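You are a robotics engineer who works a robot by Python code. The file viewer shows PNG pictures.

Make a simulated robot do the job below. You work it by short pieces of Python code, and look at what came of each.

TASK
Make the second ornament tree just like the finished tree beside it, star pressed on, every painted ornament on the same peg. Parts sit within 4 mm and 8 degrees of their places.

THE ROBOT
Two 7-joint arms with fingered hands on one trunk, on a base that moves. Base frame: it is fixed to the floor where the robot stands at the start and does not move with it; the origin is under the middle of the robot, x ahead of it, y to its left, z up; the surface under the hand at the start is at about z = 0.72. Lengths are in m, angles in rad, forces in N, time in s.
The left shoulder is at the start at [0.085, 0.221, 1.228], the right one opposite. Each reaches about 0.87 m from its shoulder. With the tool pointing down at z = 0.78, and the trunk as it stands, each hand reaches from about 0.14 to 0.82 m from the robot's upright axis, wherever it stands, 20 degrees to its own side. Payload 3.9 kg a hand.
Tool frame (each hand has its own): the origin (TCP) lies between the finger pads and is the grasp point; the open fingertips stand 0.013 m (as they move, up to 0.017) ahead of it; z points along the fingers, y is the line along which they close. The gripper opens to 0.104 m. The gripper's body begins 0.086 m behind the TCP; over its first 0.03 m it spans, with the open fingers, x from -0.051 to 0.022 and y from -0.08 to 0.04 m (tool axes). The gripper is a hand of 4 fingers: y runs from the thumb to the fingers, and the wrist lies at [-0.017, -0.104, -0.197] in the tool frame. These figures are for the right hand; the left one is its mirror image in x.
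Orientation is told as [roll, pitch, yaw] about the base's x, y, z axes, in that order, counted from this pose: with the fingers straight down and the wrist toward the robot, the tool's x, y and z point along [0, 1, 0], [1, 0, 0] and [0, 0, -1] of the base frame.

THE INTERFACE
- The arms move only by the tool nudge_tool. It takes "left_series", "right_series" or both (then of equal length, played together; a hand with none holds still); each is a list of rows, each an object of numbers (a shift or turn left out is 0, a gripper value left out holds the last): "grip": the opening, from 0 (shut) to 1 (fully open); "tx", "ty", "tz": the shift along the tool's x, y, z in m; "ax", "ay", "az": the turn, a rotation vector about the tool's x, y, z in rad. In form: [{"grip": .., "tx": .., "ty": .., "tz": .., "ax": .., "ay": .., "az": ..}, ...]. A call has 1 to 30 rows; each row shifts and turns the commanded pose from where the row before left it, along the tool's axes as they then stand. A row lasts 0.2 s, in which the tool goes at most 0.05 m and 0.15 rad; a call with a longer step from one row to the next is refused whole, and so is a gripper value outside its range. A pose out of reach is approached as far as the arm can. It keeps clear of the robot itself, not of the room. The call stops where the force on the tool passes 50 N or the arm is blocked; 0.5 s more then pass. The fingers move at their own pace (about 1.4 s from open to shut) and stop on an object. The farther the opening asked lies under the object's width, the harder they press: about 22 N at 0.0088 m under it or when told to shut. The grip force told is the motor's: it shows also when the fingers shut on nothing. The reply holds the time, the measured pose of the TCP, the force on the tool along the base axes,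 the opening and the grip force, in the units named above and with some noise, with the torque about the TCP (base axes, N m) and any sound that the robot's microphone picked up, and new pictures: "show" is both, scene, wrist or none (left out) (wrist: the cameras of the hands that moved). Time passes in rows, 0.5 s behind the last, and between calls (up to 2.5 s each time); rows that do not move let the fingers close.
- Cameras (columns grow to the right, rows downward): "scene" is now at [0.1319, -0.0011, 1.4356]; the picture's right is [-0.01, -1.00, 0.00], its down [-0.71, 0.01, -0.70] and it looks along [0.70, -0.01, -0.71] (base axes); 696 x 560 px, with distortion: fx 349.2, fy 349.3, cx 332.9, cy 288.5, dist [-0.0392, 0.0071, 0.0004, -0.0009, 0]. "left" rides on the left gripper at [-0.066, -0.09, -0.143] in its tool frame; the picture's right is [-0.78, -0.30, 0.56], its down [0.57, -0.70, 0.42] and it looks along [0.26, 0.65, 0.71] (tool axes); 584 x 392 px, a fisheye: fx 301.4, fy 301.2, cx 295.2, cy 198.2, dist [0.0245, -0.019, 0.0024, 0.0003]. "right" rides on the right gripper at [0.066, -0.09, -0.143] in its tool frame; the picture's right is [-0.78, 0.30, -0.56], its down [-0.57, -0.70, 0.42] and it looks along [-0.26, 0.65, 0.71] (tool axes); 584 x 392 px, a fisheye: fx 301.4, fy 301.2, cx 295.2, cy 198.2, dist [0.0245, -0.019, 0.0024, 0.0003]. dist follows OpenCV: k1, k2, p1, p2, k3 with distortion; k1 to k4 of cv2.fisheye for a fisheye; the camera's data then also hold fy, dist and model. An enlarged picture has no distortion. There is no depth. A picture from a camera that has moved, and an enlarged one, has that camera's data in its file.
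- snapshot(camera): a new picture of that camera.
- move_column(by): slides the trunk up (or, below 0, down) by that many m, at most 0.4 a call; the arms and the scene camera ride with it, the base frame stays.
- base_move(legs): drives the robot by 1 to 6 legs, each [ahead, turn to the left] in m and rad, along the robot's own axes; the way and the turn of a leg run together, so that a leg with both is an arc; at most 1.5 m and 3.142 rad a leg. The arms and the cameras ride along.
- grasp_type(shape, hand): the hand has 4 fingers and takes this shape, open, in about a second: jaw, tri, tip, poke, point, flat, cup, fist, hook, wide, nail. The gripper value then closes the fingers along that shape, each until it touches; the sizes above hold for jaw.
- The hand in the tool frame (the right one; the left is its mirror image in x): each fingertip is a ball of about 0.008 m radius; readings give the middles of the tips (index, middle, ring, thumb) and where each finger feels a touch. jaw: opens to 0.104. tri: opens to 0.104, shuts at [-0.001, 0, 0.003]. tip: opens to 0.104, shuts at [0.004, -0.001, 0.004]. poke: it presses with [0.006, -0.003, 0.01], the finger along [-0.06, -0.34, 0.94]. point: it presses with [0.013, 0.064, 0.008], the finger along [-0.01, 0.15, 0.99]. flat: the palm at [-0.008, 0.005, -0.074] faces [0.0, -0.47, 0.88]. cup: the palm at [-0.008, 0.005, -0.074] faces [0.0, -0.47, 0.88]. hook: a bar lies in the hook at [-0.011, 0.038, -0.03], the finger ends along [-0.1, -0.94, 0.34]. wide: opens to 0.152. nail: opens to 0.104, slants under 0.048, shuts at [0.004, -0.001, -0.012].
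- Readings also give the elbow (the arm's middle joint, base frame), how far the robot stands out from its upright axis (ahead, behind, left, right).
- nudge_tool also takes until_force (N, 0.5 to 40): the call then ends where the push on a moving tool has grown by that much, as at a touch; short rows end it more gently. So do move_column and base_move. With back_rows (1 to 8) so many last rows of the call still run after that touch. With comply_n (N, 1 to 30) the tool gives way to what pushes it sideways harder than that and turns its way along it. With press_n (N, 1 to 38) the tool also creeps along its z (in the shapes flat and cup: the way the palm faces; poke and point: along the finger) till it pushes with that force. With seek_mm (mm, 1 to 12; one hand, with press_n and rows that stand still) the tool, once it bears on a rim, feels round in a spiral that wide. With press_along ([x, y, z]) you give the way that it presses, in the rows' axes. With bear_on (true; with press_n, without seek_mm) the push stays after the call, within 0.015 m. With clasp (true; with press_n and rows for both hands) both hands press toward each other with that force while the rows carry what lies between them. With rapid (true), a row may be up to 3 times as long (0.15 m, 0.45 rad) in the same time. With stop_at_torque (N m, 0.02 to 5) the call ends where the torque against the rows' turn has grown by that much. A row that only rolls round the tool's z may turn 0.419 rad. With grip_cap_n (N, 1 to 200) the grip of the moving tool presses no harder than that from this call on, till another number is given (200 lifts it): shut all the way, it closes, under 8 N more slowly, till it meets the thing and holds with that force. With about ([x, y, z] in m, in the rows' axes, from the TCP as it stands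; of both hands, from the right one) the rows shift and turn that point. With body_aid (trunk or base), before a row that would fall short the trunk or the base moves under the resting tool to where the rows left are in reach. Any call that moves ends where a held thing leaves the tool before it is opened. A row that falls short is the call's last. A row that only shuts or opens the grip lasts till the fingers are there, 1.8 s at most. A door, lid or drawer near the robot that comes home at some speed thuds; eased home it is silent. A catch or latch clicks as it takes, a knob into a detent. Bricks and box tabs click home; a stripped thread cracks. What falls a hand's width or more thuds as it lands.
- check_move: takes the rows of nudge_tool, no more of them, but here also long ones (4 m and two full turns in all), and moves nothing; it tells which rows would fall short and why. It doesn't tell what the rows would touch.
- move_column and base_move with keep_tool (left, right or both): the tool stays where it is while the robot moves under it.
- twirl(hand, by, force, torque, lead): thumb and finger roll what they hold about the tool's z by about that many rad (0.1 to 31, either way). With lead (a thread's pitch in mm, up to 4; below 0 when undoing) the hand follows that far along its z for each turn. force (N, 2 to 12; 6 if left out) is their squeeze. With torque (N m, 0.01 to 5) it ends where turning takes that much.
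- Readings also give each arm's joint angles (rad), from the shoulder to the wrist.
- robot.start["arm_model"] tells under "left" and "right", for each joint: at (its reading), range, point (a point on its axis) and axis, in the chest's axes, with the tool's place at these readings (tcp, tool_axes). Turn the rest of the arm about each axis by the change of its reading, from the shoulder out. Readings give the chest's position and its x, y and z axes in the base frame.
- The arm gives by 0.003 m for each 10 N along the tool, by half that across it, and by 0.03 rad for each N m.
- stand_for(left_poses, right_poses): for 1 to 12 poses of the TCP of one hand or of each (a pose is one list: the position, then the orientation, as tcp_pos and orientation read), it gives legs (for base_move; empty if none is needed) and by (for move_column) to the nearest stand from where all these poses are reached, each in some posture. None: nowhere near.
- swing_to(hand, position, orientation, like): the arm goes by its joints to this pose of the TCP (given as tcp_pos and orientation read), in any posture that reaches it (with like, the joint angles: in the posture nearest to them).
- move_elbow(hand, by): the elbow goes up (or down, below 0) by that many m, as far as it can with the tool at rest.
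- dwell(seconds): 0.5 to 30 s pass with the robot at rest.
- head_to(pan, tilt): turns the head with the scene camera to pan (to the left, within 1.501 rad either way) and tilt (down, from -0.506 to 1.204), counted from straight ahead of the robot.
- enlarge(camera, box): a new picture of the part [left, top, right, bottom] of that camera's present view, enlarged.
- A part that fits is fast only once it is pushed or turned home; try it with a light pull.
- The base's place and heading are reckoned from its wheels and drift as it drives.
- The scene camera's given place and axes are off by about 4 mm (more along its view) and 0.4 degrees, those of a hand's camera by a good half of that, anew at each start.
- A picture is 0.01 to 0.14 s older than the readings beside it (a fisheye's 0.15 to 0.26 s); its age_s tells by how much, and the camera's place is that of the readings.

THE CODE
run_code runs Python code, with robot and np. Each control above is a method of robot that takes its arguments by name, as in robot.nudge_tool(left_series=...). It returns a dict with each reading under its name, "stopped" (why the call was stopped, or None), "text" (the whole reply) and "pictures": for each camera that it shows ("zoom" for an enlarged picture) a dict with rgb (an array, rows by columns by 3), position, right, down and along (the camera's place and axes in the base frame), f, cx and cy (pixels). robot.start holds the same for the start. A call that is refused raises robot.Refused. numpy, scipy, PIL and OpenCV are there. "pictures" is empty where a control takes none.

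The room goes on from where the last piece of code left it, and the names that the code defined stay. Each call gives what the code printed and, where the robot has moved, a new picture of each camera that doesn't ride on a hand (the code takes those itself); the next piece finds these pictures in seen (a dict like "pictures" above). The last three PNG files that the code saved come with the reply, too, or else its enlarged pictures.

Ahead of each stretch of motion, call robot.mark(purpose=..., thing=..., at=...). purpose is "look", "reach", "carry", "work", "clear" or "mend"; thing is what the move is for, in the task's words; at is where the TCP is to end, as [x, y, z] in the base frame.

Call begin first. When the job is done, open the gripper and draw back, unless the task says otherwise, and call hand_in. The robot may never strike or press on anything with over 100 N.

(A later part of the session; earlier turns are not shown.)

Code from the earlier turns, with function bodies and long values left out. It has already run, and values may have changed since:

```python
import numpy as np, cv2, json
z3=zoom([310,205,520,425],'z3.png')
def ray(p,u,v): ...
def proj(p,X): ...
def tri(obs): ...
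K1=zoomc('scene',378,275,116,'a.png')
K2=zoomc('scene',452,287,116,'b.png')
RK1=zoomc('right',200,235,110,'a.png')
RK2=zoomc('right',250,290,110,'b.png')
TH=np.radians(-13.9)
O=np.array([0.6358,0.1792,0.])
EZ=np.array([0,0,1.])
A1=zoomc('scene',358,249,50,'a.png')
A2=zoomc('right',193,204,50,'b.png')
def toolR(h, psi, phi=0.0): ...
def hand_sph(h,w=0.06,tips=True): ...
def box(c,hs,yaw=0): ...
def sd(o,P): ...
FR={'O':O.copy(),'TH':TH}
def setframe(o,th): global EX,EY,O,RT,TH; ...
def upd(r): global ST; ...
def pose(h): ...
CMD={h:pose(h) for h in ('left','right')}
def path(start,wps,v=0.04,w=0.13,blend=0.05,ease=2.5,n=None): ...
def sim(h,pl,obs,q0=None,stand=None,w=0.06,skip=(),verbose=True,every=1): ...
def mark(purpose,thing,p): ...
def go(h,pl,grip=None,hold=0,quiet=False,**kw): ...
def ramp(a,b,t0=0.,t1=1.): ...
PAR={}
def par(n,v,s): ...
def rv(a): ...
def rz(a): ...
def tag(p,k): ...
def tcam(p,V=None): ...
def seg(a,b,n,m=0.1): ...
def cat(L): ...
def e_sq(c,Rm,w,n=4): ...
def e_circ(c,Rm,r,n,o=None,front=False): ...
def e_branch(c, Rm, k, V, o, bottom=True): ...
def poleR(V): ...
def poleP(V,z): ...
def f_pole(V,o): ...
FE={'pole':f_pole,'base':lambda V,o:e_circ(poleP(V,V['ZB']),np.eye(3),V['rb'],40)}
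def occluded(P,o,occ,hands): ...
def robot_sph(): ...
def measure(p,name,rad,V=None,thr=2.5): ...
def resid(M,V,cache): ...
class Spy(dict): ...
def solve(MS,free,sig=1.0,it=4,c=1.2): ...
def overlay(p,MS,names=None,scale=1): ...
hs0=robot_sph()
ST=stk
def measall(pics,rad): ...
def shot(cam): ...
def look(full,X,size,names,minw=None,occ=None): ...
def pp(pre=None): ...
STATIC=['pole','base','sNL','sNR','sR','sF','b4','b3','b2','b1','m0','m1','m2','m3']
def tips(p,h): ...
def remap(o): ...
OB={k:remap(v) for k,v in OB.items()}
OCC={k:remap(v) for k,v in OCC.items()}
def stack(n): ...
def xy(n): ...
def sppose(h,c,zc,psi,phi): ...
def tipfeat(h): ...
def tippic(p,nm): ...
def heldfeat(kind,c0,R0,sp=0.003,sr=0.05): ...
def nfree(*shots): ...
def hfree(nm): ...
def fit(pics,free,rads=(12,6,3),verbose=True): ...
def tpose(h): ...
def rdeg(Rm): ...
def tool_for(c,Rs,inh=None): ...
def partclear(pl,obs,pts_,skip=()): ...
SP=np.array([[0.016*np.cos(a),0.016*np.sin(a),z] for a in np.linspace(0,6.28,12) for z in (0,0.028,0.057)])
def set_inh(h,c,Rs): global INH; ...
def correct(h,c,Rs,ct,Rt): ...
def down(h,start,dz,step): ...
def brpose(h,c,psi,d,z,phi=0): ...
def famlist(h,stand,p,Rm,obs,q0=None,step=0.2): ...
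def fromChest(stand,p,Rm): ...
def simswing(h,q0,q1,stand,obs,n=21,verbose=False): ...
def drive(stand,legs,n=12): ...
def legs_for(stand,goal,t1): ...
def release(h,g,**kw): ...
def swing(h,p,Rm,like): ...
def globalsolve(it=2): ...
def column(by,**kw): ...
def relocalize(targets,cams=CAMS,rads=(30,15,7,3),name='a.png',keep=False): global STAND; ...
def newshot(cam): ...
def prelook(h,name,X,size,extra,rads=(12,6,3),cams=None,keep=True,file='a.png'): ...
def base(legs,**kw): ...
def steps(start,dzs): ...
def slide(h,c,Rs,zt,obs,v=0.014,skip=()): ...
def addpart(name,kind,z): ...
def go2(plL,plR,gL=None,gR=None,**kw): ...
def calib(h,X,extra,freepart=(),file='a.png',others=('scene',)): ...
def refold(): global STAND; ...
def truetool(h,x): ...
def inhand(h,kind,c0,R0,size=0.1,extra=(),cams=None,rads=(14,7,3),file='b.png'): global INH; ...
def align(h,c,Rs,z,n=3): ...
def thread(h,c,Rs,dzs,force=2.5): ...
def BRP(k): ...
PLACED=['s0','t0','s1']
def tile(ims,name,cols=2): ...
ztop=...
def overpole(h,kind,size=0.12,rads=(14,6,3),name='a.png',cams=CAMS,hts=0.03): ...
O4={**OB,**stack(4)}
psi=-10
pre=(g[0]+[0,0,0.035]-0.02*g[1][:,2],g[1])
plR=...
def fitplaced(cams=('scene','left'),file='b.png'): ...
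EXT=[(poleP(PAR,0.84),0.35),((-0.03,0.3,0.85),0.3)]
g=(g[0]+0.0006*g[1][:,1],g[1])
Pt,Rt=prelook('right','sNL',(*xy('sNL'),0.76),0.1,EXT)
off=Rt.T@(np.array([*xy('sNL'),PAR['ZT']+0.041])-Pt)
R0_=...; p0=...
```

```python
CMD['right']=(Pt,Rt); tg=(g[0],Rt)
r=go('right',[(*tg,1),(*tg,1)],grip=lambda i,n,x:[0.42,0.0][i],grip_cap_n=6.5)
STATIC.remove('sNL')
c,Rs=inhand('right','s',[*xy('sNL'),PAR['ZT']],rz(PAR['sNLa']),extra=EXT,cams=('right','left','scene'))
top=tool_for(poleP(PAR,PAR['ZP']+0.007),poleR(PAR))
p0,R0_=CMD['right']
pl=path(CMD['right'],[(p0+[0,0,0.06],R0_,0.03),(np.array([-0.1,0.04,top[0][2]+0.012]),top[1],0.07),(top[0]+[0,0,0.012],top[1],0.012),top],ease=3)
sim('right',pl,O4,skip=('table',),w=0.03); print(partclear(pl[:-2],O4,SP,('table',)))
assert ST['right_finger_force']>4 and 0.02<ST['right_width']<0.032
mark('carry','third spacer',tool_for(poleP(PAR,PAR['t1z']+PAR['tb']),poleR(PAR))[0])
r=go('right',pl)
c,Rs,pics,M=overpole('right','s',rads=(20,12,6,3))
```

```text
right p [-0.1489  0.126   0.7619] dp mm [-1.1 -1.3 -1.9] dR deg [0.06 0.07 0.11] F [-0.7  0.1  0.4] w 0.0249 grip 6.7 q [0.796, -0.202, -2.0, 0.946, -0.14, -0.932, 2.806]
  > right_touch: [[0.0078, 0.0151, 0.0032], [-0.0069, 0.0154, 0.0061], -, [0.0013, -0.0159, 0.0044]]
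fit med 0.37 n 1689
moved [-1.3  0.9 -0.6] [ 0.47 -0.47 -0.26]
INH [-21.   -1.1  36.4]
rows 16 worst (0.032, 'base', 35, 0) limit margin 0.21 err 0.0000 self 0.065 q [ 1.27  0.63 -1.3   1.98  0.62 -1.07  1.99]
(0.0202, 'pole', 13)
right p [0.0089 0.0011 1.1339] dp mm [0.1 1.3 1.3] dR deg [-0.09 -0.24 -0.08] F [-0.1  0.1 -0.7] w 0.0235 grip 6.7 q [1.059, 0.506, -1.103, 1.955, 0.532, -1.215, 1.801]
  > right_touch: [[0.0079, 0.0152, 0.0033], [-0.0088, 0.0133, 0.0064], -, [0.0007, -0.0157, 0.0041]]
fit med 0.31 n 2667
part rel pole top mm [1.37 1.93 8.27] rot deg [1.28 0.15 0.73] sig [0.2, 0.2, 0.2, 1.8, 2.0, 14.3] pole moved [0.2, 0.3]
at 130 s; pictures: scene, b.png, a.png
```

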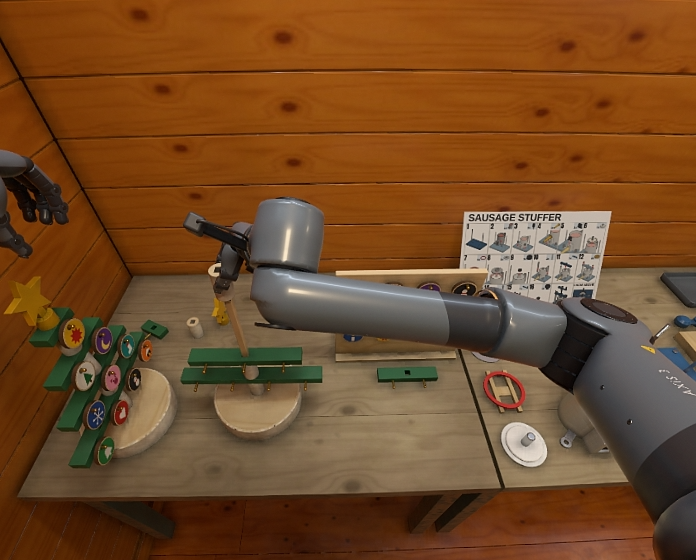

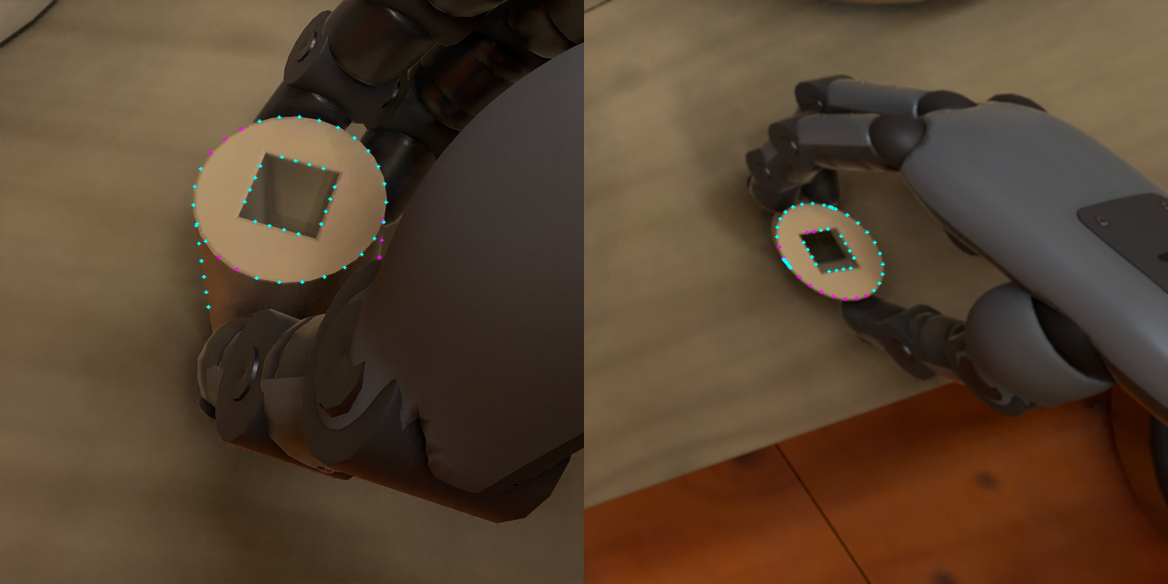

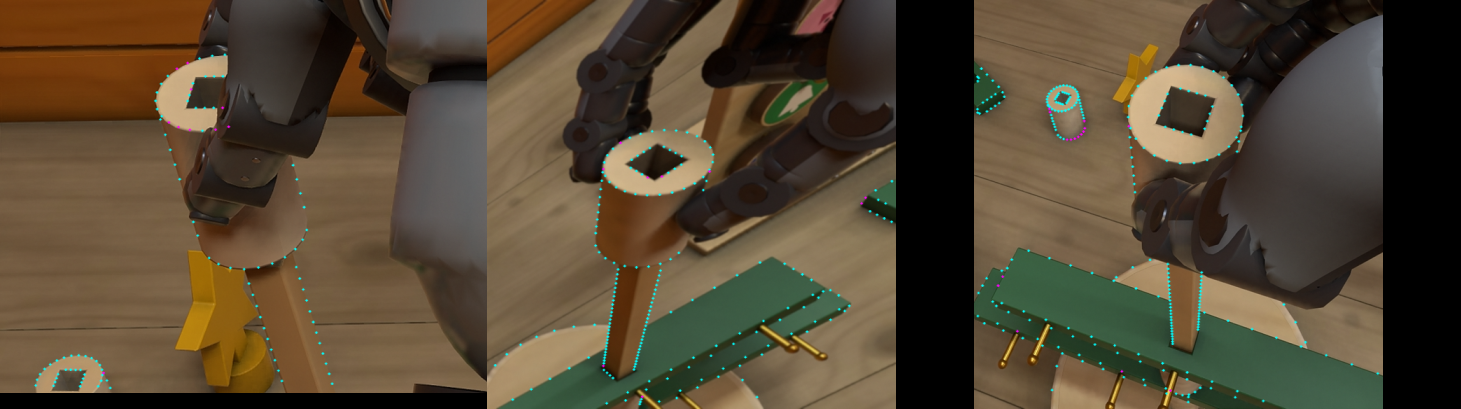

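```python
def relpole(c): return poleR(PAR).T@(c-poleP(PAR,PAR['ZP']))
r=align('right',c,Rs,PAR['ZP']+0.003)
c,Rs,pics,M=overpole('right','s',rads=(10,5,3),name=None)
if np.abs(relpole(c)[:2]).max()<0.001:
    r=thread('right',c,Rs,[0.0007,0.0013,0.0015,0.0015,0.002,0.003,0.004,0.004,0.003])
    c,Rs,pics,M=overpole('right','s',rads=(10,5,3),name='b.png')
    if not r['stopped'] and c[2]<PAR['ZP']-0.012:
        ztop=PAR['t1z']+PAR['tb']
        r=slide('right',c,Rs,ztop+0.004,O4,skip=('b0','b1'))
        c,Rs,pics,M=overpole('right','s',rads=(10,5,3)); print('gap',c[2]-ztop)
```

```text
right p [0.0059 0.0003 1.1295] dp mm [-1.3  1.5  2. ] dR deg [ 0.05 -0.03  0.09] F [-0.5 -0.6  0.2] w 0.0235 grip 6.6 q [1.061, 0.501, -1.114, 1.957, 0.524, -1.236, 1.808]
  > right_touch: [[0.0078, 0.0148, 0.0038], [-0.008, 0.0143, 0.0061], -, [0.0009, -0.0154, 0.0043]]
fit med 0.30 n 2654
part rel pole top mm [-0.89  0.39  3.68] rot deg [0.29 0.28 0.4 ] sig [0.2, 0.2, 0.2, 1.8, 2.0, 14.2] pole moved [0.1, -0.1]
right p [ 0.006  -0.0013  1.1081] dp mm [-2.1  0.3  1.6] dR deg [ 0.05 -0.03  0.09] F [-0.2 -1.2  0.1] w 0.0235 grip 6.1 q [1.026, 0.496, -1.138, 1.937, 0.48, -1.203, 1.81]
  > right_touch: [[0.0085, 0.015, 0.0035], [-0.0076, 0.014, 0.0055], -, [0.0014, -0.0162, 0.004]]
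fit med 0.31 n 2650
part rel pole top mm [ -0.29   0.02 -16.22] rot deg [0.55 0.16 0.33] sig [0.2, 0.2, 0.2, 1.7, 1.9, 14.0] pole moved [0.1, -0.0]
rows 16 worst (0.013, 'pole', 39, 5) limit margin 0.58 err 0.0000 self 0.146 q [ 0.84  0.42 -1.31  1.7   0.2  -0.95  1.88]
right p [ 0.0069 -0.0011  0.9621] dp mm [-1.2  0.2  1.6] dR deg [0.19 0.13 0.01] F [0.9 0.4 0.6] w 0.0246 grip 6.7 q [0.846, 0.428, -1.321, 1.707, 0.202, -0.951, 1.894]
  > right_touch: [[0.0079, 0.0147, 0.0039], [-0.0081, 0.014, 0.0065], -, [0.0023, -0.0155, 0.0028]]
fit med 0.36 n 2030
part rel pole top mm [  -0.24    0.47 -163.67] rot deg [ 0.94  0.02 -0.62] sig [0.2, 0.2, 0.2, 1.9, 1.9, 24.1] pole moved [-0.2, -0.2]
gap 0.002576364983065904
at 136 s; pictures: scene, b.png, a.png
```

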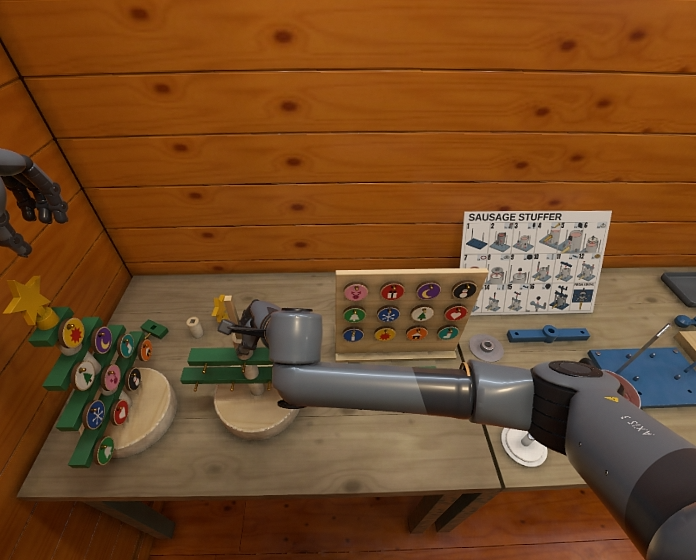

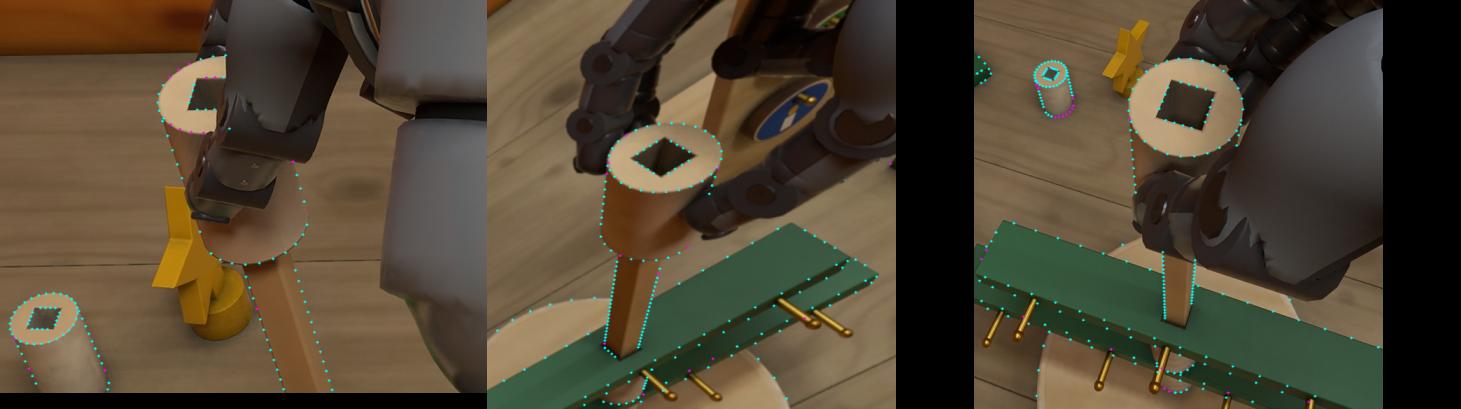

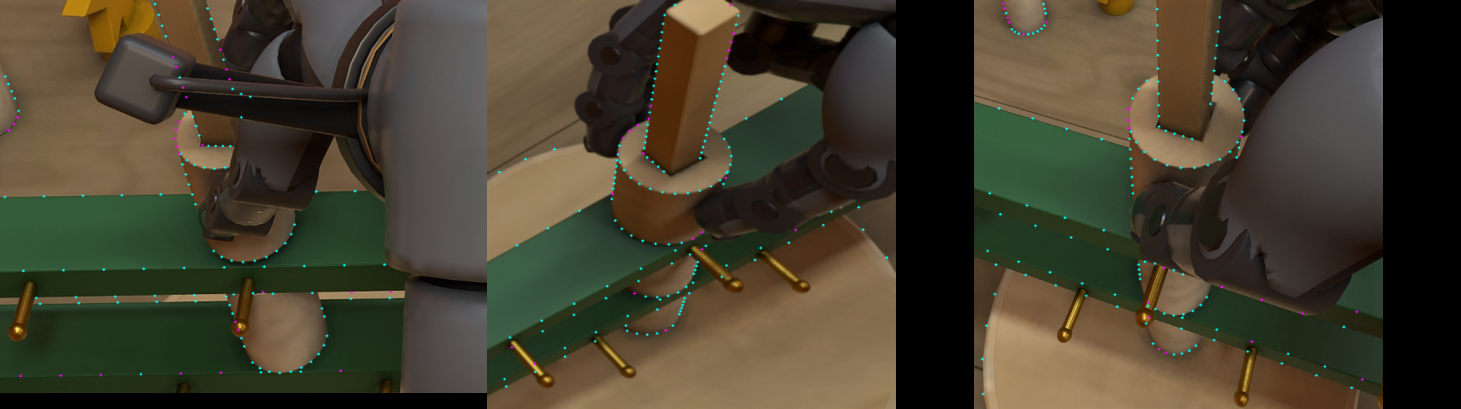

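```python
r=go('right',steps(CMD['right'],[0.0012,0.001,0.001,0.0008]),until_force=1.5)
par('rd',0.026,0.002); par('td',0.009,0.002); par('rh',0.0051,0.001); par('oh',0.016,0.002); par('rball',0.0032,0.0005)
def e_disc(c,Rm,V,o):   # c = centre of front face; Rm x = into the disc (away from viewer), z = toward the hole
    Rc=np.stack([Rm[:,1],Rm[:,2],Rm[:,0]],1); side=((o-c)@Rm[:,0])<0
    a=e_circ(c,Rc,V['rd'],40); b=e_circ(c+Rm[:,2]*V['oh'],Rc,V['rh'],14); d=e_circ(c+Rm[:,0]*V['td'],Rc,V['rd'],40,o,True)
    b[2][2:6]=False
    return cat([a,b,d])
def e_ball(c,r,o,n=14):
    v=o-c; D=np.linalg.norm(v); v/=D; e1=np.cross(v,EZ); e1/=np.linalg.norm(e1); e2=np.cross(v,e1); a=np.linspace(0,2*np.pi,n,endpoint=False); dd=np.cos(a)[:,None]*e1+np.sin(a)[:,None]*e2
    P=c+r*(r/D*v+np.sqrt(1-r*r/D/D)*dd); return P,np.cross(v,dd),dd[:,0]<0.45
RACK=['pig','gift','moon','snowman','bell','flake','tree','heart','candle','burst','house','sock']
par('kx',0.1075,0.005); par('ky',-0.2262,0.005); par('kz',0.9935,0.005); par('ka',np.radians(-0.3),0.02); par('kpy',0.0778,0.002); par('kpz',0.0745,0.002); par('kb',0.0195,0.004); par('kl',0.042,0.005); par('kt',0.025,0.005); par('kf',0.0,0.005); par('kfh',0.009,0.003)
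def rackball(V,i): return np.array([V['kx'],V['ky'],V['kz']])+rz(V['ka'])@np.array([0,-(i%4)*V['kpy'],-(i//4)*V['kpz']])
def rackdisc(V,i): return rackball(V,i)+rz(V['ka'])@np.array([V[f'd{i}x'],V[f'd{i}y'],V[f'd{i}z']]), rz(V['ka']+V[f'd{i}a'])@rv(np.array([V[f'd{i}r'],V[f'd{i}p'],0]))
for i in range(12):
    par(f'd{i}x',0.0075,0.002); par(f'd{i}y',0,0.001); par(f'd{i}z',-0.0187,0.001); par(f'd{i}a',0,0.03); par(f'd{i}r',0,0.03); par(f'd{i}p',0,0.03)
    FE[f'd{i}']=lambda V,o,i=i:e_disc(*rackdisc(V,i),V,o); FE[f'k{i}']=lambda V,o,i=i:e_ball(rackball(V,i),V['rball'],o)
def f_board(V,o):
    Rk=rz(V['ka']); k0=np.array([V['kx'],V['ky'],0]); yl=V['kl']; yr=-3*V['kpy']-V['kl']; zt=V['kz']+V['kt']; zf=V['ZT']+V['kfh']
    q=lambda x,y,z:k0+Rk@np.array([x,y,z]); L=[]
    for a,b in ((q(V['kb'],yl,zf),q(V['kb'],yl,zt)),(q(V['kb'],yr,zf),q(V['kb'],yr,zt)),(q(V['kb'],yl,zt),q(V['kb'],yr,zt)),(q(V['kb'],yl,zf),q(V['kb'],yr,zf)),(q(V['kf'],yl,zf),q(V['kf'],yr,zf)),(q(V['kf'],yl,V['ZT']),q(V['kf'],yr,V['ZT']))):
        L.append((*seg(a,b,20,0.04),np.ones(20,bool)))
    return cat(L)
FE['board']=f_board
RN=[f'd{i}' for i in range(12)]+[f'k{i}' for i in range(12)]+['board']
_O,_TH=O.copy(),TH; setframe(FR['O'],FR['TH'])
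old=[tag(K1,0),tag(K2,0),tag(z3,0),tag(RK1,2),tag(RK2,2),tag(A1,0),tag(A2,2)]
setframe(_O,_TH)
for p in old: p['occ']={}; p['hands']=hs0; p['names']=list(RN)
rfree=[k for k in PAR if k[0]=='k' or k in('rd','td','rh','oh','rball')]; dfree=[k for k in PAR if k[0]=='d']
M,sg=fit(old,rfree,(12,6,4)); M,sg=fit(old,rfree+dfree,(4,3))
pp(['k','rd','td','rh','oh','rba']); print(np.round([[PAR[f'd{i}{k}']*1000 for k in 'xyzarp'] for i in range(12)],1))
tile([overlay(p,M) for p in (K1,z3,RK1,A2)],'a.png')
```

```text
STOPPED: stopped in row 4 (right hand): the force on the tool changed by as much as was asked; the commanded pose now lies on the row's line, as far along as the tool got
right p [ 0.0081 -0.0008  0.9594] dp mm [0. 0. 0.] dR deg [0. 0. 0.] F [0.  0.6 1.7] w 0.0232 grip 6.6 q [0.845, 0.422, -1.321, 1.698, 0.201, -0.946, 1.892]
  > right_touch: [[0.0086, 0.0147, 0.0037], [-0.0075, 0.014, 0.0058], -, [0.0009, -0.0157, 0.0042]]
fit med 0.44 n 3922
fit med 0.38 n 3897
rd=25.9 td=8.2 rh=4.8 oh=15.8 rball=2.9 kx=107.6 ky=-224.7 kz=994.7 ka=-0.20d kpy=78.0 kpz=75.2 kb=19.7 kl=42.6 kt=23.2 kf=-0.9 kfh=12.0
[[  8.   -0.1 -19.   -1.   -6.9   1.3]
 [  8.2  -0.1 -18.7  -2.7  -1.9 -15.9]
 [  8.1  -0.1 -18.7   0.5   3.7 -14.8]
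 [  8.4   0.  -18.4  18.8   4.6 -33.8]
 [  8.3  -0.  -19.2  -4.5  -8.5  -8.1]
 [  8.4  -0.1 -19.1  -3.5   0.4  -9.4]
 [  7.8  -0.1 -18.4  -1.7   6.   -1.3]
 [  8.3  -0.  -18.3  12.3  13.2 -23.5]
 [  8.2  -0.1 -18.7  -2.4  -6.7 -10.8]
 [  8.4  -0.1 -19.   -0.8   2.   -8.8]
 [  8.3  -0.2 -18.8  -4.4   9.1  -7.9]
 [  8.   -0.  -18.    3.2   7.4 -20.1]]
at 138 s; pictures: scene, a.png
```

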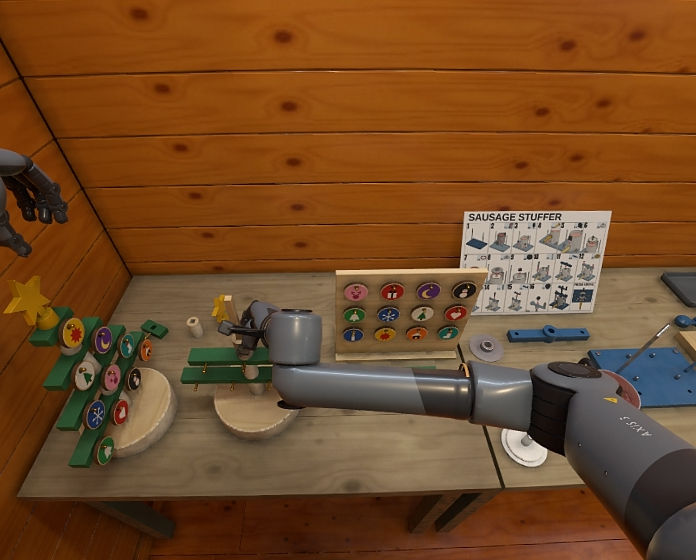

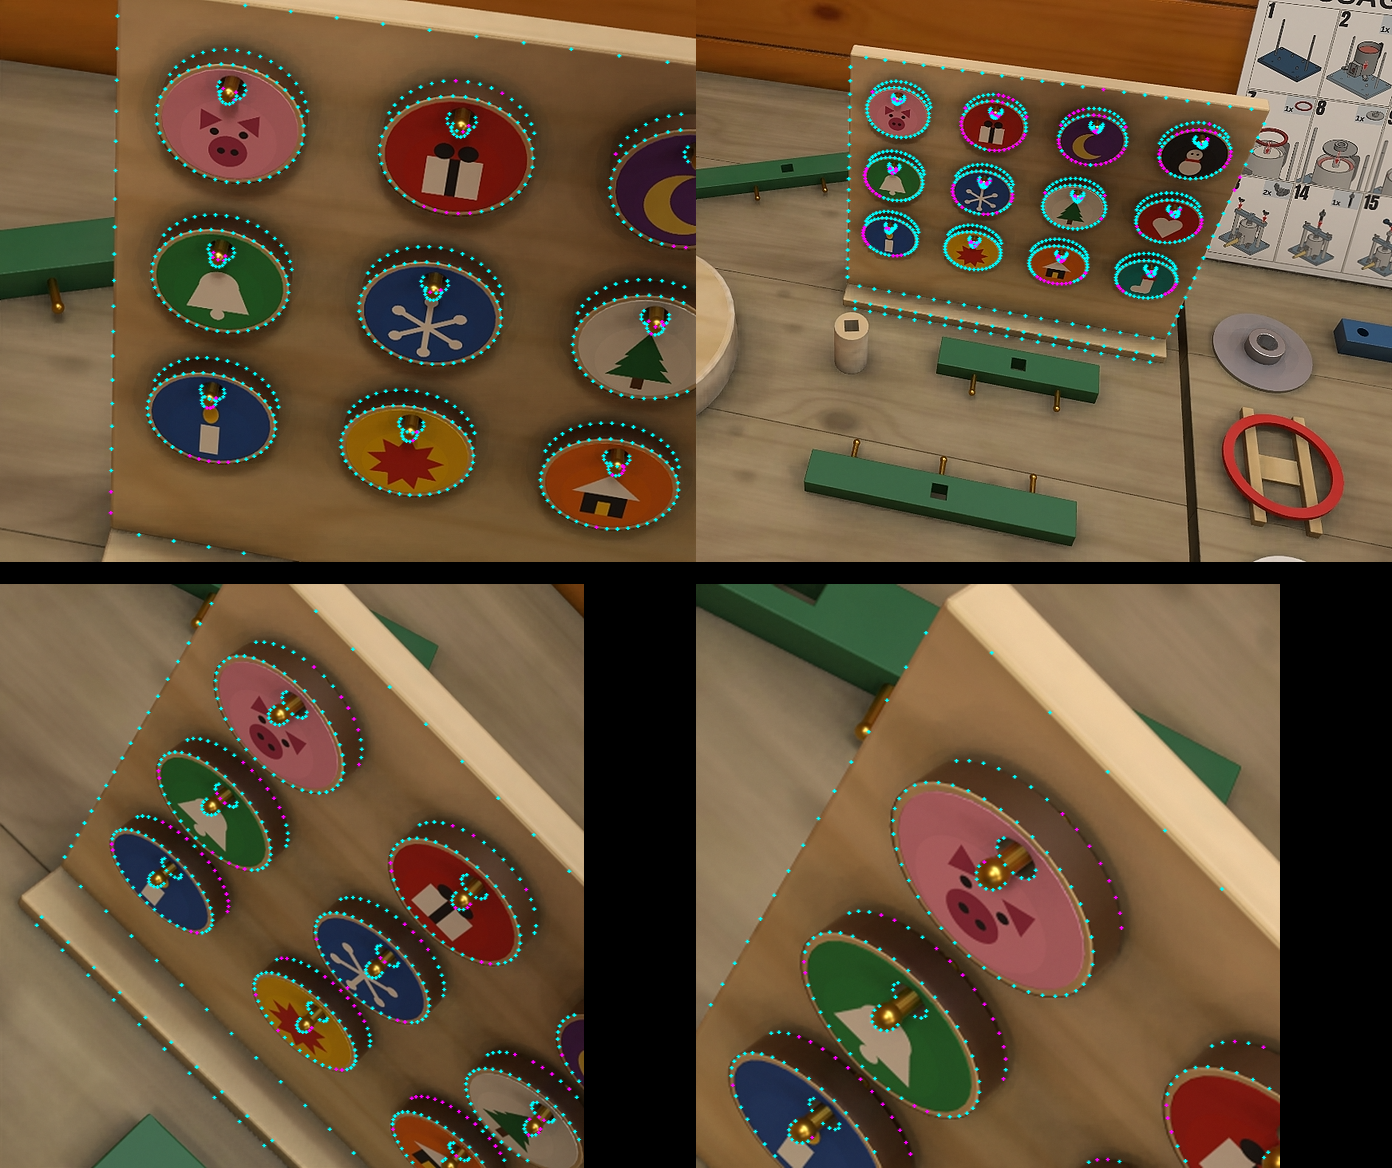

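```python
mark('clear','third spacer',CMD['right'][0]+[-0.03,-0.08,0.03])
release('right',0.44); print(ST['right_fingertips'])
fl=shot('left'); fr=shot('right'); fs=shot('scene'); P,Rm=pose('right'); X=P+Rm@[0,0.03,-0.035]
hp=[look(x,X,0.13,STATIC) for x in (fl,fr,fs)]
def drawhand(p,h,w):
    im=p['rgb'].copy(); q=tcam(p); P,Rm=pose(h)
    for c in hand_sph(h,w)[5:]:
        C_=P+Rm@c[:3]; v=C_-q['position']; v/=np.linalg.norm(v); e1=np.cross(v,EZ); e1/=np.linalg.norm(e1); e2=np.cross(v,e1)
        ring=np.array([C_+c[3]*(np.cos(a)*e1+np.sin(a)*e2) for a in np.linspace(0,6.283,24)])
        for x in proj(q,ring): cv2.circle(im,(int(x[0]*4),int(x[1]*4)),3,(0,255,255),-1,cv2.LINE_AA,2)
    return im
tile([hp[0]['rgb'],hp[1]['rgb'],drawhand(hp[0],'right',0.046),drawhand(hp[1],'right',0.046)],'a.png')
```

```text
right p [ 0.0067 -0.0002  0.9587] dp mm [-1.4  0.6 -0.7] dR deg [0. 0. 0.] F [-0.  -0.3 -0.3] w 0.0442 grip 0.1 q [0.843, 0.422, -1.321, 1.696, 0.199, -0.944, 1.892]
  > left_mean force: [-0.08, 0.05, -0.23]
  > right_mean force: [-0.2, -0.09, 0.46]
[[0.0099, 0.0314, 0.0038], [-0.0116, 0.0308, 0.004], [-0.0304, -0.0068, -0.0549], [0.0005, -0.0321, 0.0026]]
at 139 s; pictures: scene, a.png
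```

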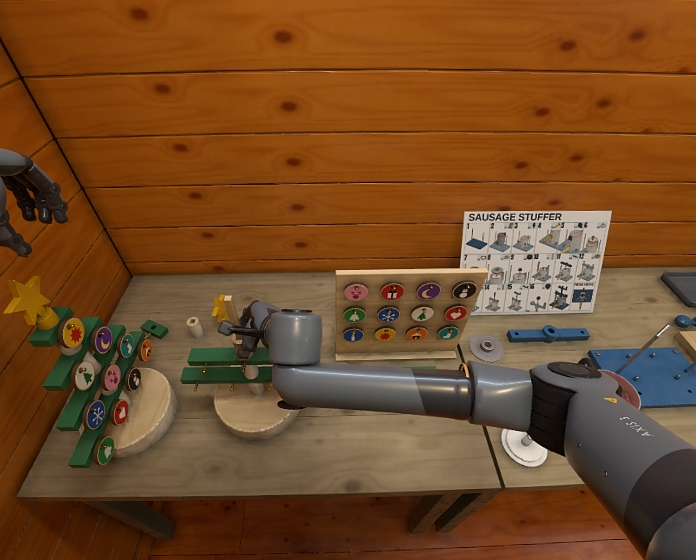

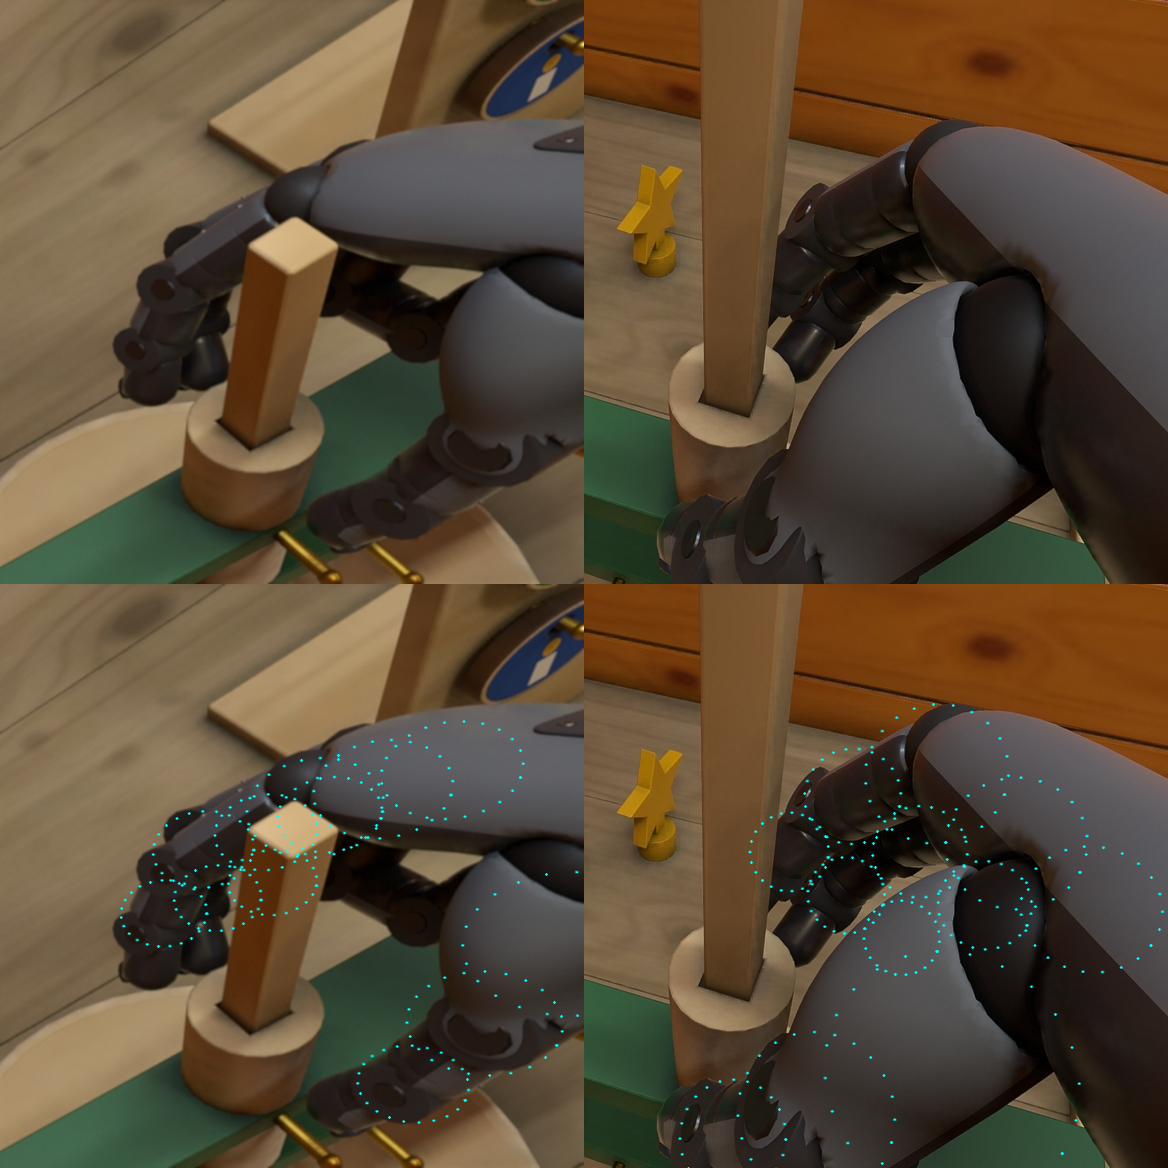

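```python
def onx(p,u,v,x):
    o,d=ray(tcam(p),u,v); o=Rm.T@(o-P); d=Rm.T@d; return np.round((o+d*(x-o[0])/d[0])*1000,1)
print('idx PIP',np.round(Rm.T@(tri([(tcam(hp[0]),160,290),(tcam(hp[1]),804-584,211)])[0]-P)*1000,1))
print('thumb IP',np.round(Rm.T@(tri([(tcam(hp[0]),392,510),(tcam(hp[1]),692-584,538)])[0]-P)*1000,1))
print('thumb MP',np.round(Rm.T@(tri([(tcam(hp[0]),478,450),(tcam(hp[1]),762-584,525)])[0]-P)*1000,1))
for n,uv,x in (('idx PIP',(160,290),0.021),('idx PIP outer',(143,272),0.021),('idx DIP',(132,350),0.020),('idx DIP outer',(113,343),0.020),('idx tip',(148,380),0.010),('idx MCP',(292,193),0.014),('mid PIP outer',(168,234),-0.002),('mid tip',(203,365),-0.0116),('ring DIP',(415,335),-0.022)): print(n,onx(hp[0],*uv,x))
```

```text
idx PIP [ 19.7  43.  -34.8]
thumb IP [ 10.3 -39.3 -19.4]
thumb MP [ 13.2 -42.3 -50.5]
idx PIP [ 21.   42.5 -36.2]
idx PIP outer [ 21.   50.1 -37.4]
idx DIP [ 20.   38.4 -12. ]
idx DIP outer [20.  44.6 -9.2]
idx tip [10.  33.1  1.2]
idx MCP [ 14.   33.5 -80.2]
mid PIP outer [ -2.   62.9 -36.5]
mid tip [-11.6  32.4   0.6]
ring DIP [-22.   -1.1 -43.3]
at 139 s; pictures: none, as the robot has not moved
```

```python
_hs=hand_sph
def hand_sph(h,w=0.06,tips=True):
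    S=[(-0.017,-0.0714,-0.1526,0.036),(-0.014,-0.045,-0.125,0.036),(-0.013,-0.015,-0.10,0.034),(0.070,-0.098,-0.152,0.026),(0.035,-0.085,-0.15,0.012)]
    for x,e in ((0.012,0),(-0.012,0.009),(-0.037,0.002)):
        S+=[(x,0.033,-0.079,0.012),(x,0.043+e+(w-0.044)*0.22,-0.036,0.0095),(x*0.9,0.038+e*0.4+(w-0.044)*0.4,-0.012,0.009)]
    S+=[(0,-0.035,-0.075,0.018),(0,-0.042-(w-0.044)*0.2,-0.05,0.014),(0,-0.039-(w-0.044)*0.38,-0.019,0.011)]
    S=np.array(S)
    if h=='left': S[:,0]*=-1
    return S
OB['rack']=box((0.1333,-0.3417,0.869),(0.006,0.160,0.150)); OB['rackfoot']=box((0.166,-0.3417,0.726),(0.0595,0.16,0.006))
def sph(c,r): return ('s',np.array(c,float),np.array([r]),0)
_sd=sd
def sd(o,P):
    if o[0]=='s': return np.linalg.norm(P-o[1],axis=1)-o[2][0]
    if o[0]=='x':
        d=P-o[1]; e=np.stack([np.hypot(d[:,1],d[:,2])-o[2][0],np.abs(d[:,0])-o[2][1]],1); return np.linalg.norm(np.maximum(e,0),axis=1)+np.minimum(e.max(1),0)
    return _sd(o,P)
def xcyl(c,r,hl): return ('x',np.array(c,float),np.array([r,hl]),0)
for i in range(12):
    OB[f'd{i}']=xcyl(rackdisc(PAR,i)[0]+[0.0041,0,0],0.026,0.0041); OB[f'k{i}']=xcyl(rackball(PAR,i)+[0.008,0,0],0.0032,0.0115)
O5={**OB,**stack(5)}
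g2=brpose('right',xy('b2'),np.degrees(PAR['b2a']),0.056,PAR['ZT']+0.0162,0); g2=(g2[0]+[-0.002,0,0],rv(np.array([0,-np.radians(3),0]))@g2[1])
pre2=(g2[0]+[-0.004,0,0.024],g2[1])
p0,R0_=CMD['right']
plR=path(CMD['right'],[(p0+[0,-0.055,0.025],R0_,0.025),(np.array([-0.04,-0.2,0.97]),toolR('right',0,18),0.08),(g2[0]+[-0.045,0,0.075],g2[1],0.05),(g2[0]+[-0.02,0,0.032],g2[1],0.012),pre2],ease=3.5,v=0.035)
q=sim('right',plR,O5,skip=('table','s2'),w=0.045,verbose=2,every=2); q=sim('right',path(pre2,[g2]),O5,q,skip=('table',),w=0.045)
```

```text
0 [ 0.0081 -0.005   0.9613] [ 0.84  0.44 -1.32  1.71  0.2  -0.94  1.89] (0.023, 'pole', 39) 0.0
2 [ 0.008  -0.0392  0.9766] [ 0.83  0.56 -1.29  1.83  0.24 -0.95  1.86] (0.039, 'pole', 30) 0.0
4 [-0.0073 -0.1018  0.9798] [ 0.8   0.74 -1.29  2.01  0.28 -1.    1.81] (0.055, 'b1', 36) 0.0
6 [-0.0256 -0.164   0.971 ] [ 0.76  0.92 -1.3   2.14  0.28 -1.03  1.76] (0.075, 'b1', 30) 0.0
8 [-0.03   -0.2248  0.9479] [ 0.72  1.05 -1.32  2.17  0.25 -0.99  1.7 ] (0.076, 'k0', 32) 0.0
10 [-0.0201 -0.2789  0.9125] [ 0.67  1.12 -1.35  2.1   0.2  -0.9   1.66] (0.067, 'k5', 32) 0.0
12 [-0.007  -0.3308  0.8747] [ 0.63  1.15 -1.37  1.98  0.14 -0.8   1.64] (0.058, 'k6', 32) 0.0
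14 [ 0.0061 -0.3827  0.8368] [ 0.6   1.14 -1.38  1.83  0.08 -0.71  1.62] (0.047, 'k10', 32) 0.0
16 [ 0.0276 -0.4186  0.7892] [ 0.57  1.05 -1.39  1.59  0.01 -0.6   1.62] (0.026, 'k11', 35) 0.0
18 [ 0.0519 -0.4186  0.7618] [ 0.59  0.93 -1.4   1.4   0.02 -0.53  1.61] (0.008, 'd11', 32) 0.0
rows 20 worst (0.006, 'd11', 35, 19) limit margin 0.34 err 0.0000 self 0.148 q [ 0.6   0.92 -1.4   1.37  0.02 -0.52  1.6 ]
rows 2 worst (0.007, 'rack', 32, 1) limit margin 1.17 err 0.0000 self 0.188 q [ 0.58  0.84 -1.39  1.25 -0.02 -0.47  1.62]
at 139 s; pictures: none, as the robot has not moved
```

```python
w2=(g2[0]+[-0.02,0,0.032],g2[1])
plR=path(CMD['right'],[(p0+[0,-0.055,0.025],R0_,0.025),(np.array([-0.04,-0.2,0.97]),toolR('right',0,18),0.08),(g2[0]+[-0.045,0,0.075],g2[1],0.05),w2],ease=3.5,v=0.035)
mark('reach','two-peg branch',g2[0])
r=go('right',plR,grip_cap_n=200)
fr_=addpart('s2','s',PAR['t1z']+PAR['tb']); PLACED.append('s2'); fitplaced()
STATIC+=RN; OCC.pop('rack'); OCC['board']=box((0.1343,-0.3417,0.869),(0.005,0.160,0.149))
EXT=[(poleP(PAR,0.86),0.35),((0.116,-0.3,0.83),0.2),((*xy('b2'),0.73),0.2)]
Pt,Rt=prelook('right','b2',(*xy('b2'),0.73),0.16,EXT,cams=['right','left','scene'],keep=False)
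```

```text
right p [ 0.0378 -0.4181  0.77  ] dp mm [-2.3  0.5  2.3] dR deg [-0.07 -0.04  0.16] F [ 0.5 -0.8  0.5] w 0.0446 grip 0.1 q [0.56, 0.969, -1.37, 1.473, 0.002, -0.562, 1.6]
fit med 0.35 n 1435
s0x=7.6 s0y=2.8 s0z=769.4 s0a=-0.64d t0x=7.9 t0y=3.3 t0z=825.5 t0a=-0.40d s1x=6.8 s1y=3.6 s1z=844.4 s1a=-0.81d t1x=7.2 t1y=3.7 t1z=899.8 t1a=-0.32d s2x=7.3 s2y=3.6 s2z=917.4 s2a=-0.80d
fit med 0.45 n 2763
   right [ 1.1 -0.4 -0.3  0.2 -0.2  0. ]
   left [ 0.3  1.   0.9 -1.6 -1.8  0.5]
   scene [-0.4 -0.8  0.9 -0.5 -0.7 -0.4]
true tool - cmd mm [-1.9 -0.1  3.3] [-0.05 -0.04  0.17]
at 143 s; pictures: scene, b.png, a.png
```

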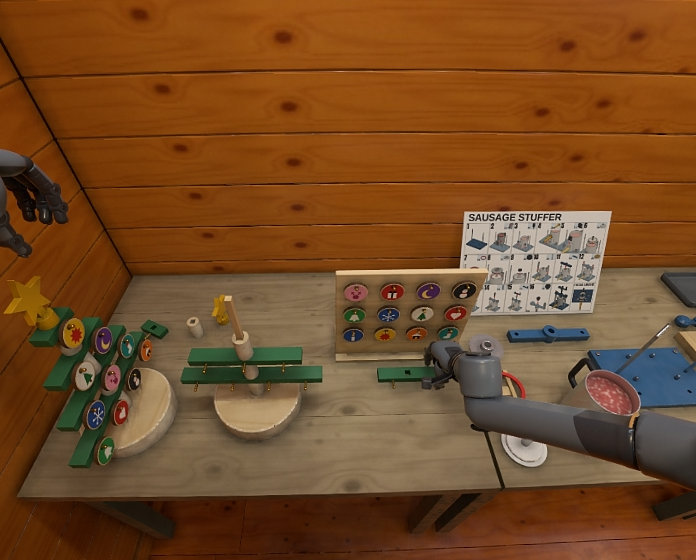

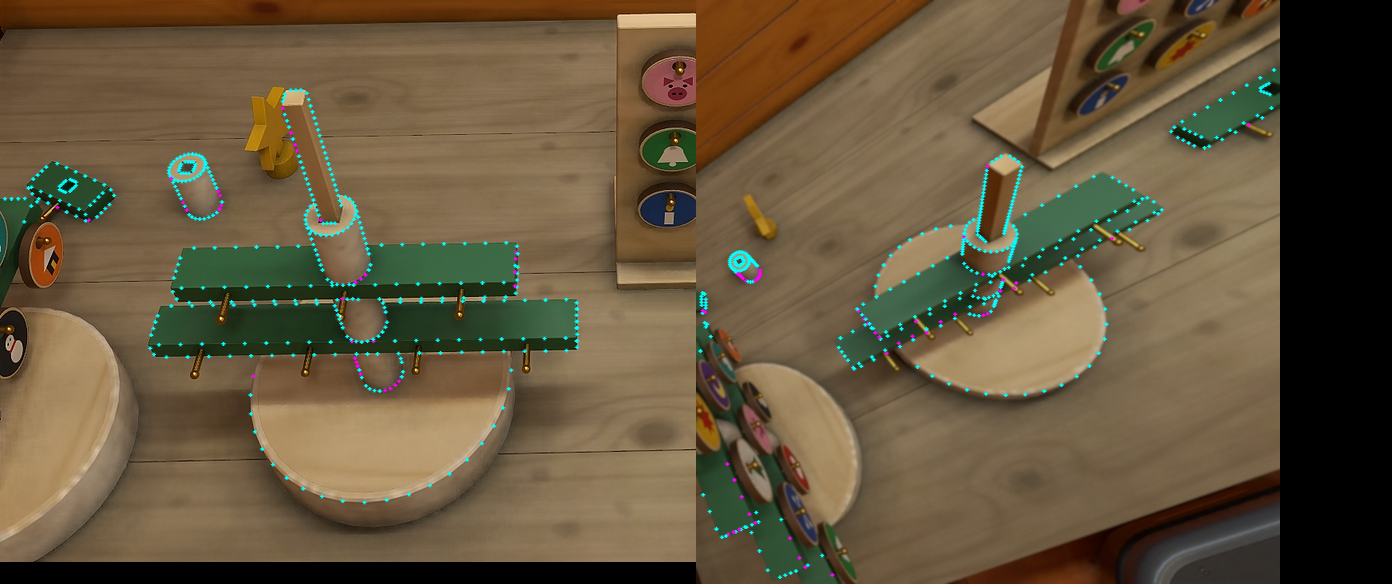

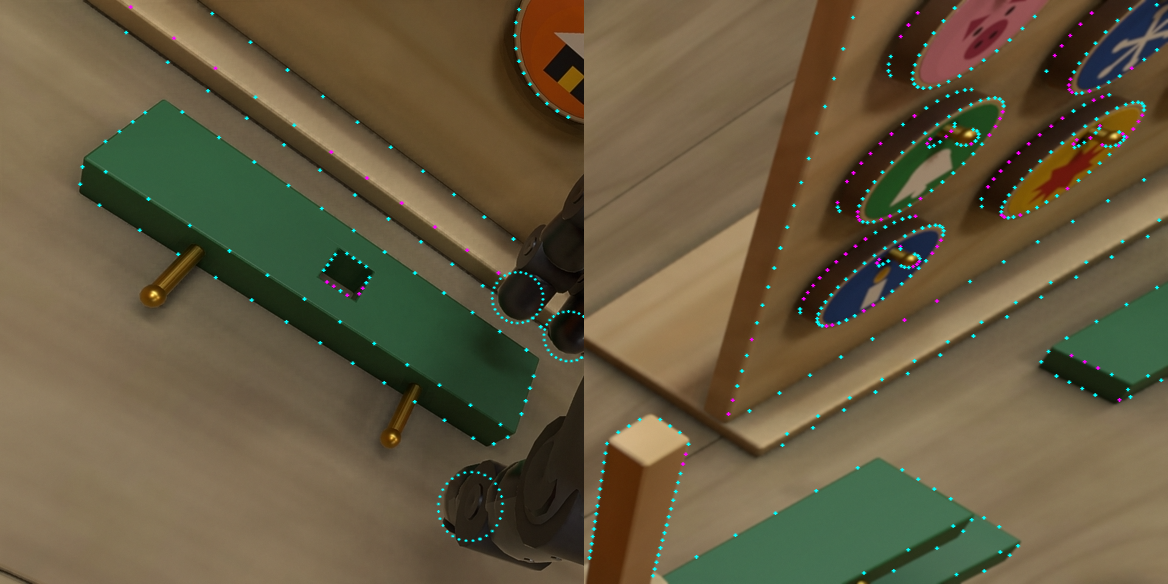

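```python
CMD['right']=(Pt,Rt); g2=(g2[0]+[0,-0.0005,-0.0003],g2[1])
pl=path(CMD['right'],[(g2[0]+[-0.002,0,0.02],g2[1],0.008),g2],v=0.005,ease=1.5)
q=sim('right',pl,O5,skip=('table',),w=0.045)
r=go('right',pl,until_force=2.5)
if not r['stopped']:
    Pt,Rt=prelook('right','b2',(*xy('b2'),0.73),0.16,EXT,cams=['right','scene'],keep=False)
    print('TCP above table',Pt[2]-PAR['ZT'])
```

```text
rows 11 worst (0.007, 'k11', 34, 5) limit margin 1.04 err 0.0000 self 0.187 q [ 0.57  0.83 -1.37  1.25 -0.01 -0.47  1.6 ]
STOPPED: stopped in row 11 (right hand): the force on the tool changed by as much as was asked; the commanded pose now lies on the row's line, as far along as the tool got
right p [ 0.0633 -0.4201  0.735 ] dp mm [0. 0. 0.] dR deg [0. 0. 0.] F [ 0.2 -0.4 -0.2] w 0.0465 grip 0.0 q [0.581, 0.831, -1.381, 1.236, -0.014, -0.464, 1.607]
at 146 s; pictures: scene
```

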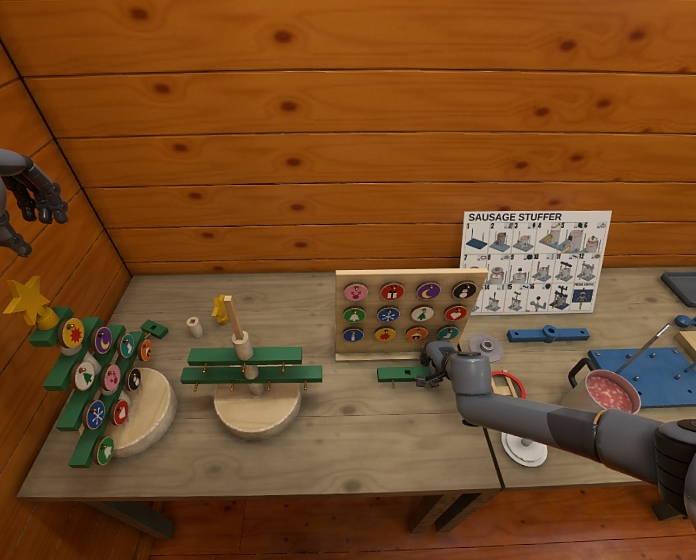

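```python
print([l for l in r['text'].split('\n') if 'right_' in l and ('tip' in l or 'touch' in l)])
Pt,Rt=prelook('right','b2',(*xy('b2'),0.73),0.16,EXT,cams=['right','scene'],keep=False)
print('TCP above table',Pt[2]-PAR['ZT'],Pt, g2[0])
```

```text
['right_fingertips: [[0.0099, 0.0314, 0.0038], [-0.0116, 0.0308, 0.004], [-0.03, -0.0063, -0.0539], [0.0005, -0.0321, 0.0026]]']
fit med 0.45 n 1563
   right [-0.3 -0.4  0.9 -0.4 -0.4 -0.9]
   scene [-0.2 -0.8  1.1 -0.5 -0.8 -0.4]
true tool - cmd mm [ 0.8  0.2 -0.6] [-0.02  0.04  0.03]
TCP above table 0.014883578129163078 [ 0.0641 -0.4199  0.7344] [ 0.0601 -0.4191  0.7354]
at 146 s; pictures: a.png
```

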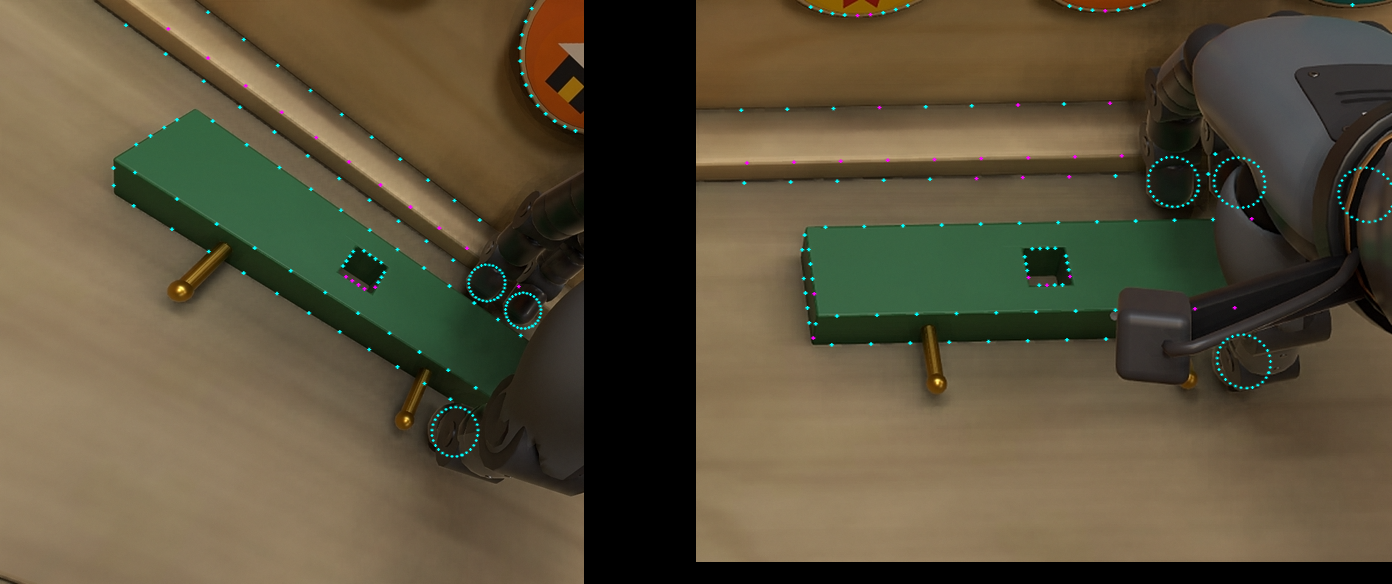

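```python
CMD['right']=(Pt,Rt); tg=(Pt+[-0.0018,0,0.0007],Rt)
r=go('right',[(*tg,1),(*tg,1)],grip=lambda i,n,x:[0.4,0.0][i]); print(ST['right_fingertips'])
STATIC.remove('b2')
c,Rs=inhand('right',2,[*xy('b2'),PAR['ZT']+PAR['tb']/2],rz(PAR['b2a']),size=0.14,extra=EXT[:2])
top=tool_for(poleP(PAR,PAR['ZP']+0.012+0.009),poleR(PAR))
p0,R0_=CMD['right']
pl=path(CMD['right'],[(p0+[-0.002,0,0.01],R0_,0.005),(p0+[-0.055,0,0.06],R0_,0.03),(np.array([-0.02,-0.24,1.125]),top[1],0.1),(top[0]+[0,0,0.012],top[1],0.015),top],v=0.035,ease=5)
q=sim('right',pl,O5,skip=('table',),w=0.025); print(partclear(pl[:-3],O5,BRP(2),('table',)))
```

```text
right p [ 0.0605 -0.4204  0.7356] dp mm [-1.8 -0.5  0.5] dR deg [ 0.14 -0.04 -0.03] F [ 0.1 -0.8 -0.6] w 0.0246 grip 21.5 q [0.574, 0.84, -1.377, 1.251, -0.021, -0.468, 1.609]
  > right_touch: [[0.0089, 0.0152, 0.0047], [-0.0113, 0.015, 0.0029], -, [-0.0012, -0.0172, 0.0026]]
[[0.0092, 0.0205, 0.0039], [-0.0101, 0.0196, 0.0034], [-0.0303, -0.0066, -0.0595], [0.0, -0.0217, 0.0028]]
fit med 0.42 n 2169
moved [-1.  -0.4 -0.3] [ 0.3  -1.35 -0.13]
INH [57.6  0.1  7.2]
rows 24 worst (0.011, 'k11', 34, 1) limit margin 0.16 err 0.0000 self 0.174 q [ 1.36  0.47 -1.28  1.87  0.74 -1.62  1.63]
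(0.0253, 'pole', 20)
at 148 s; pictures: scene, b.png
```

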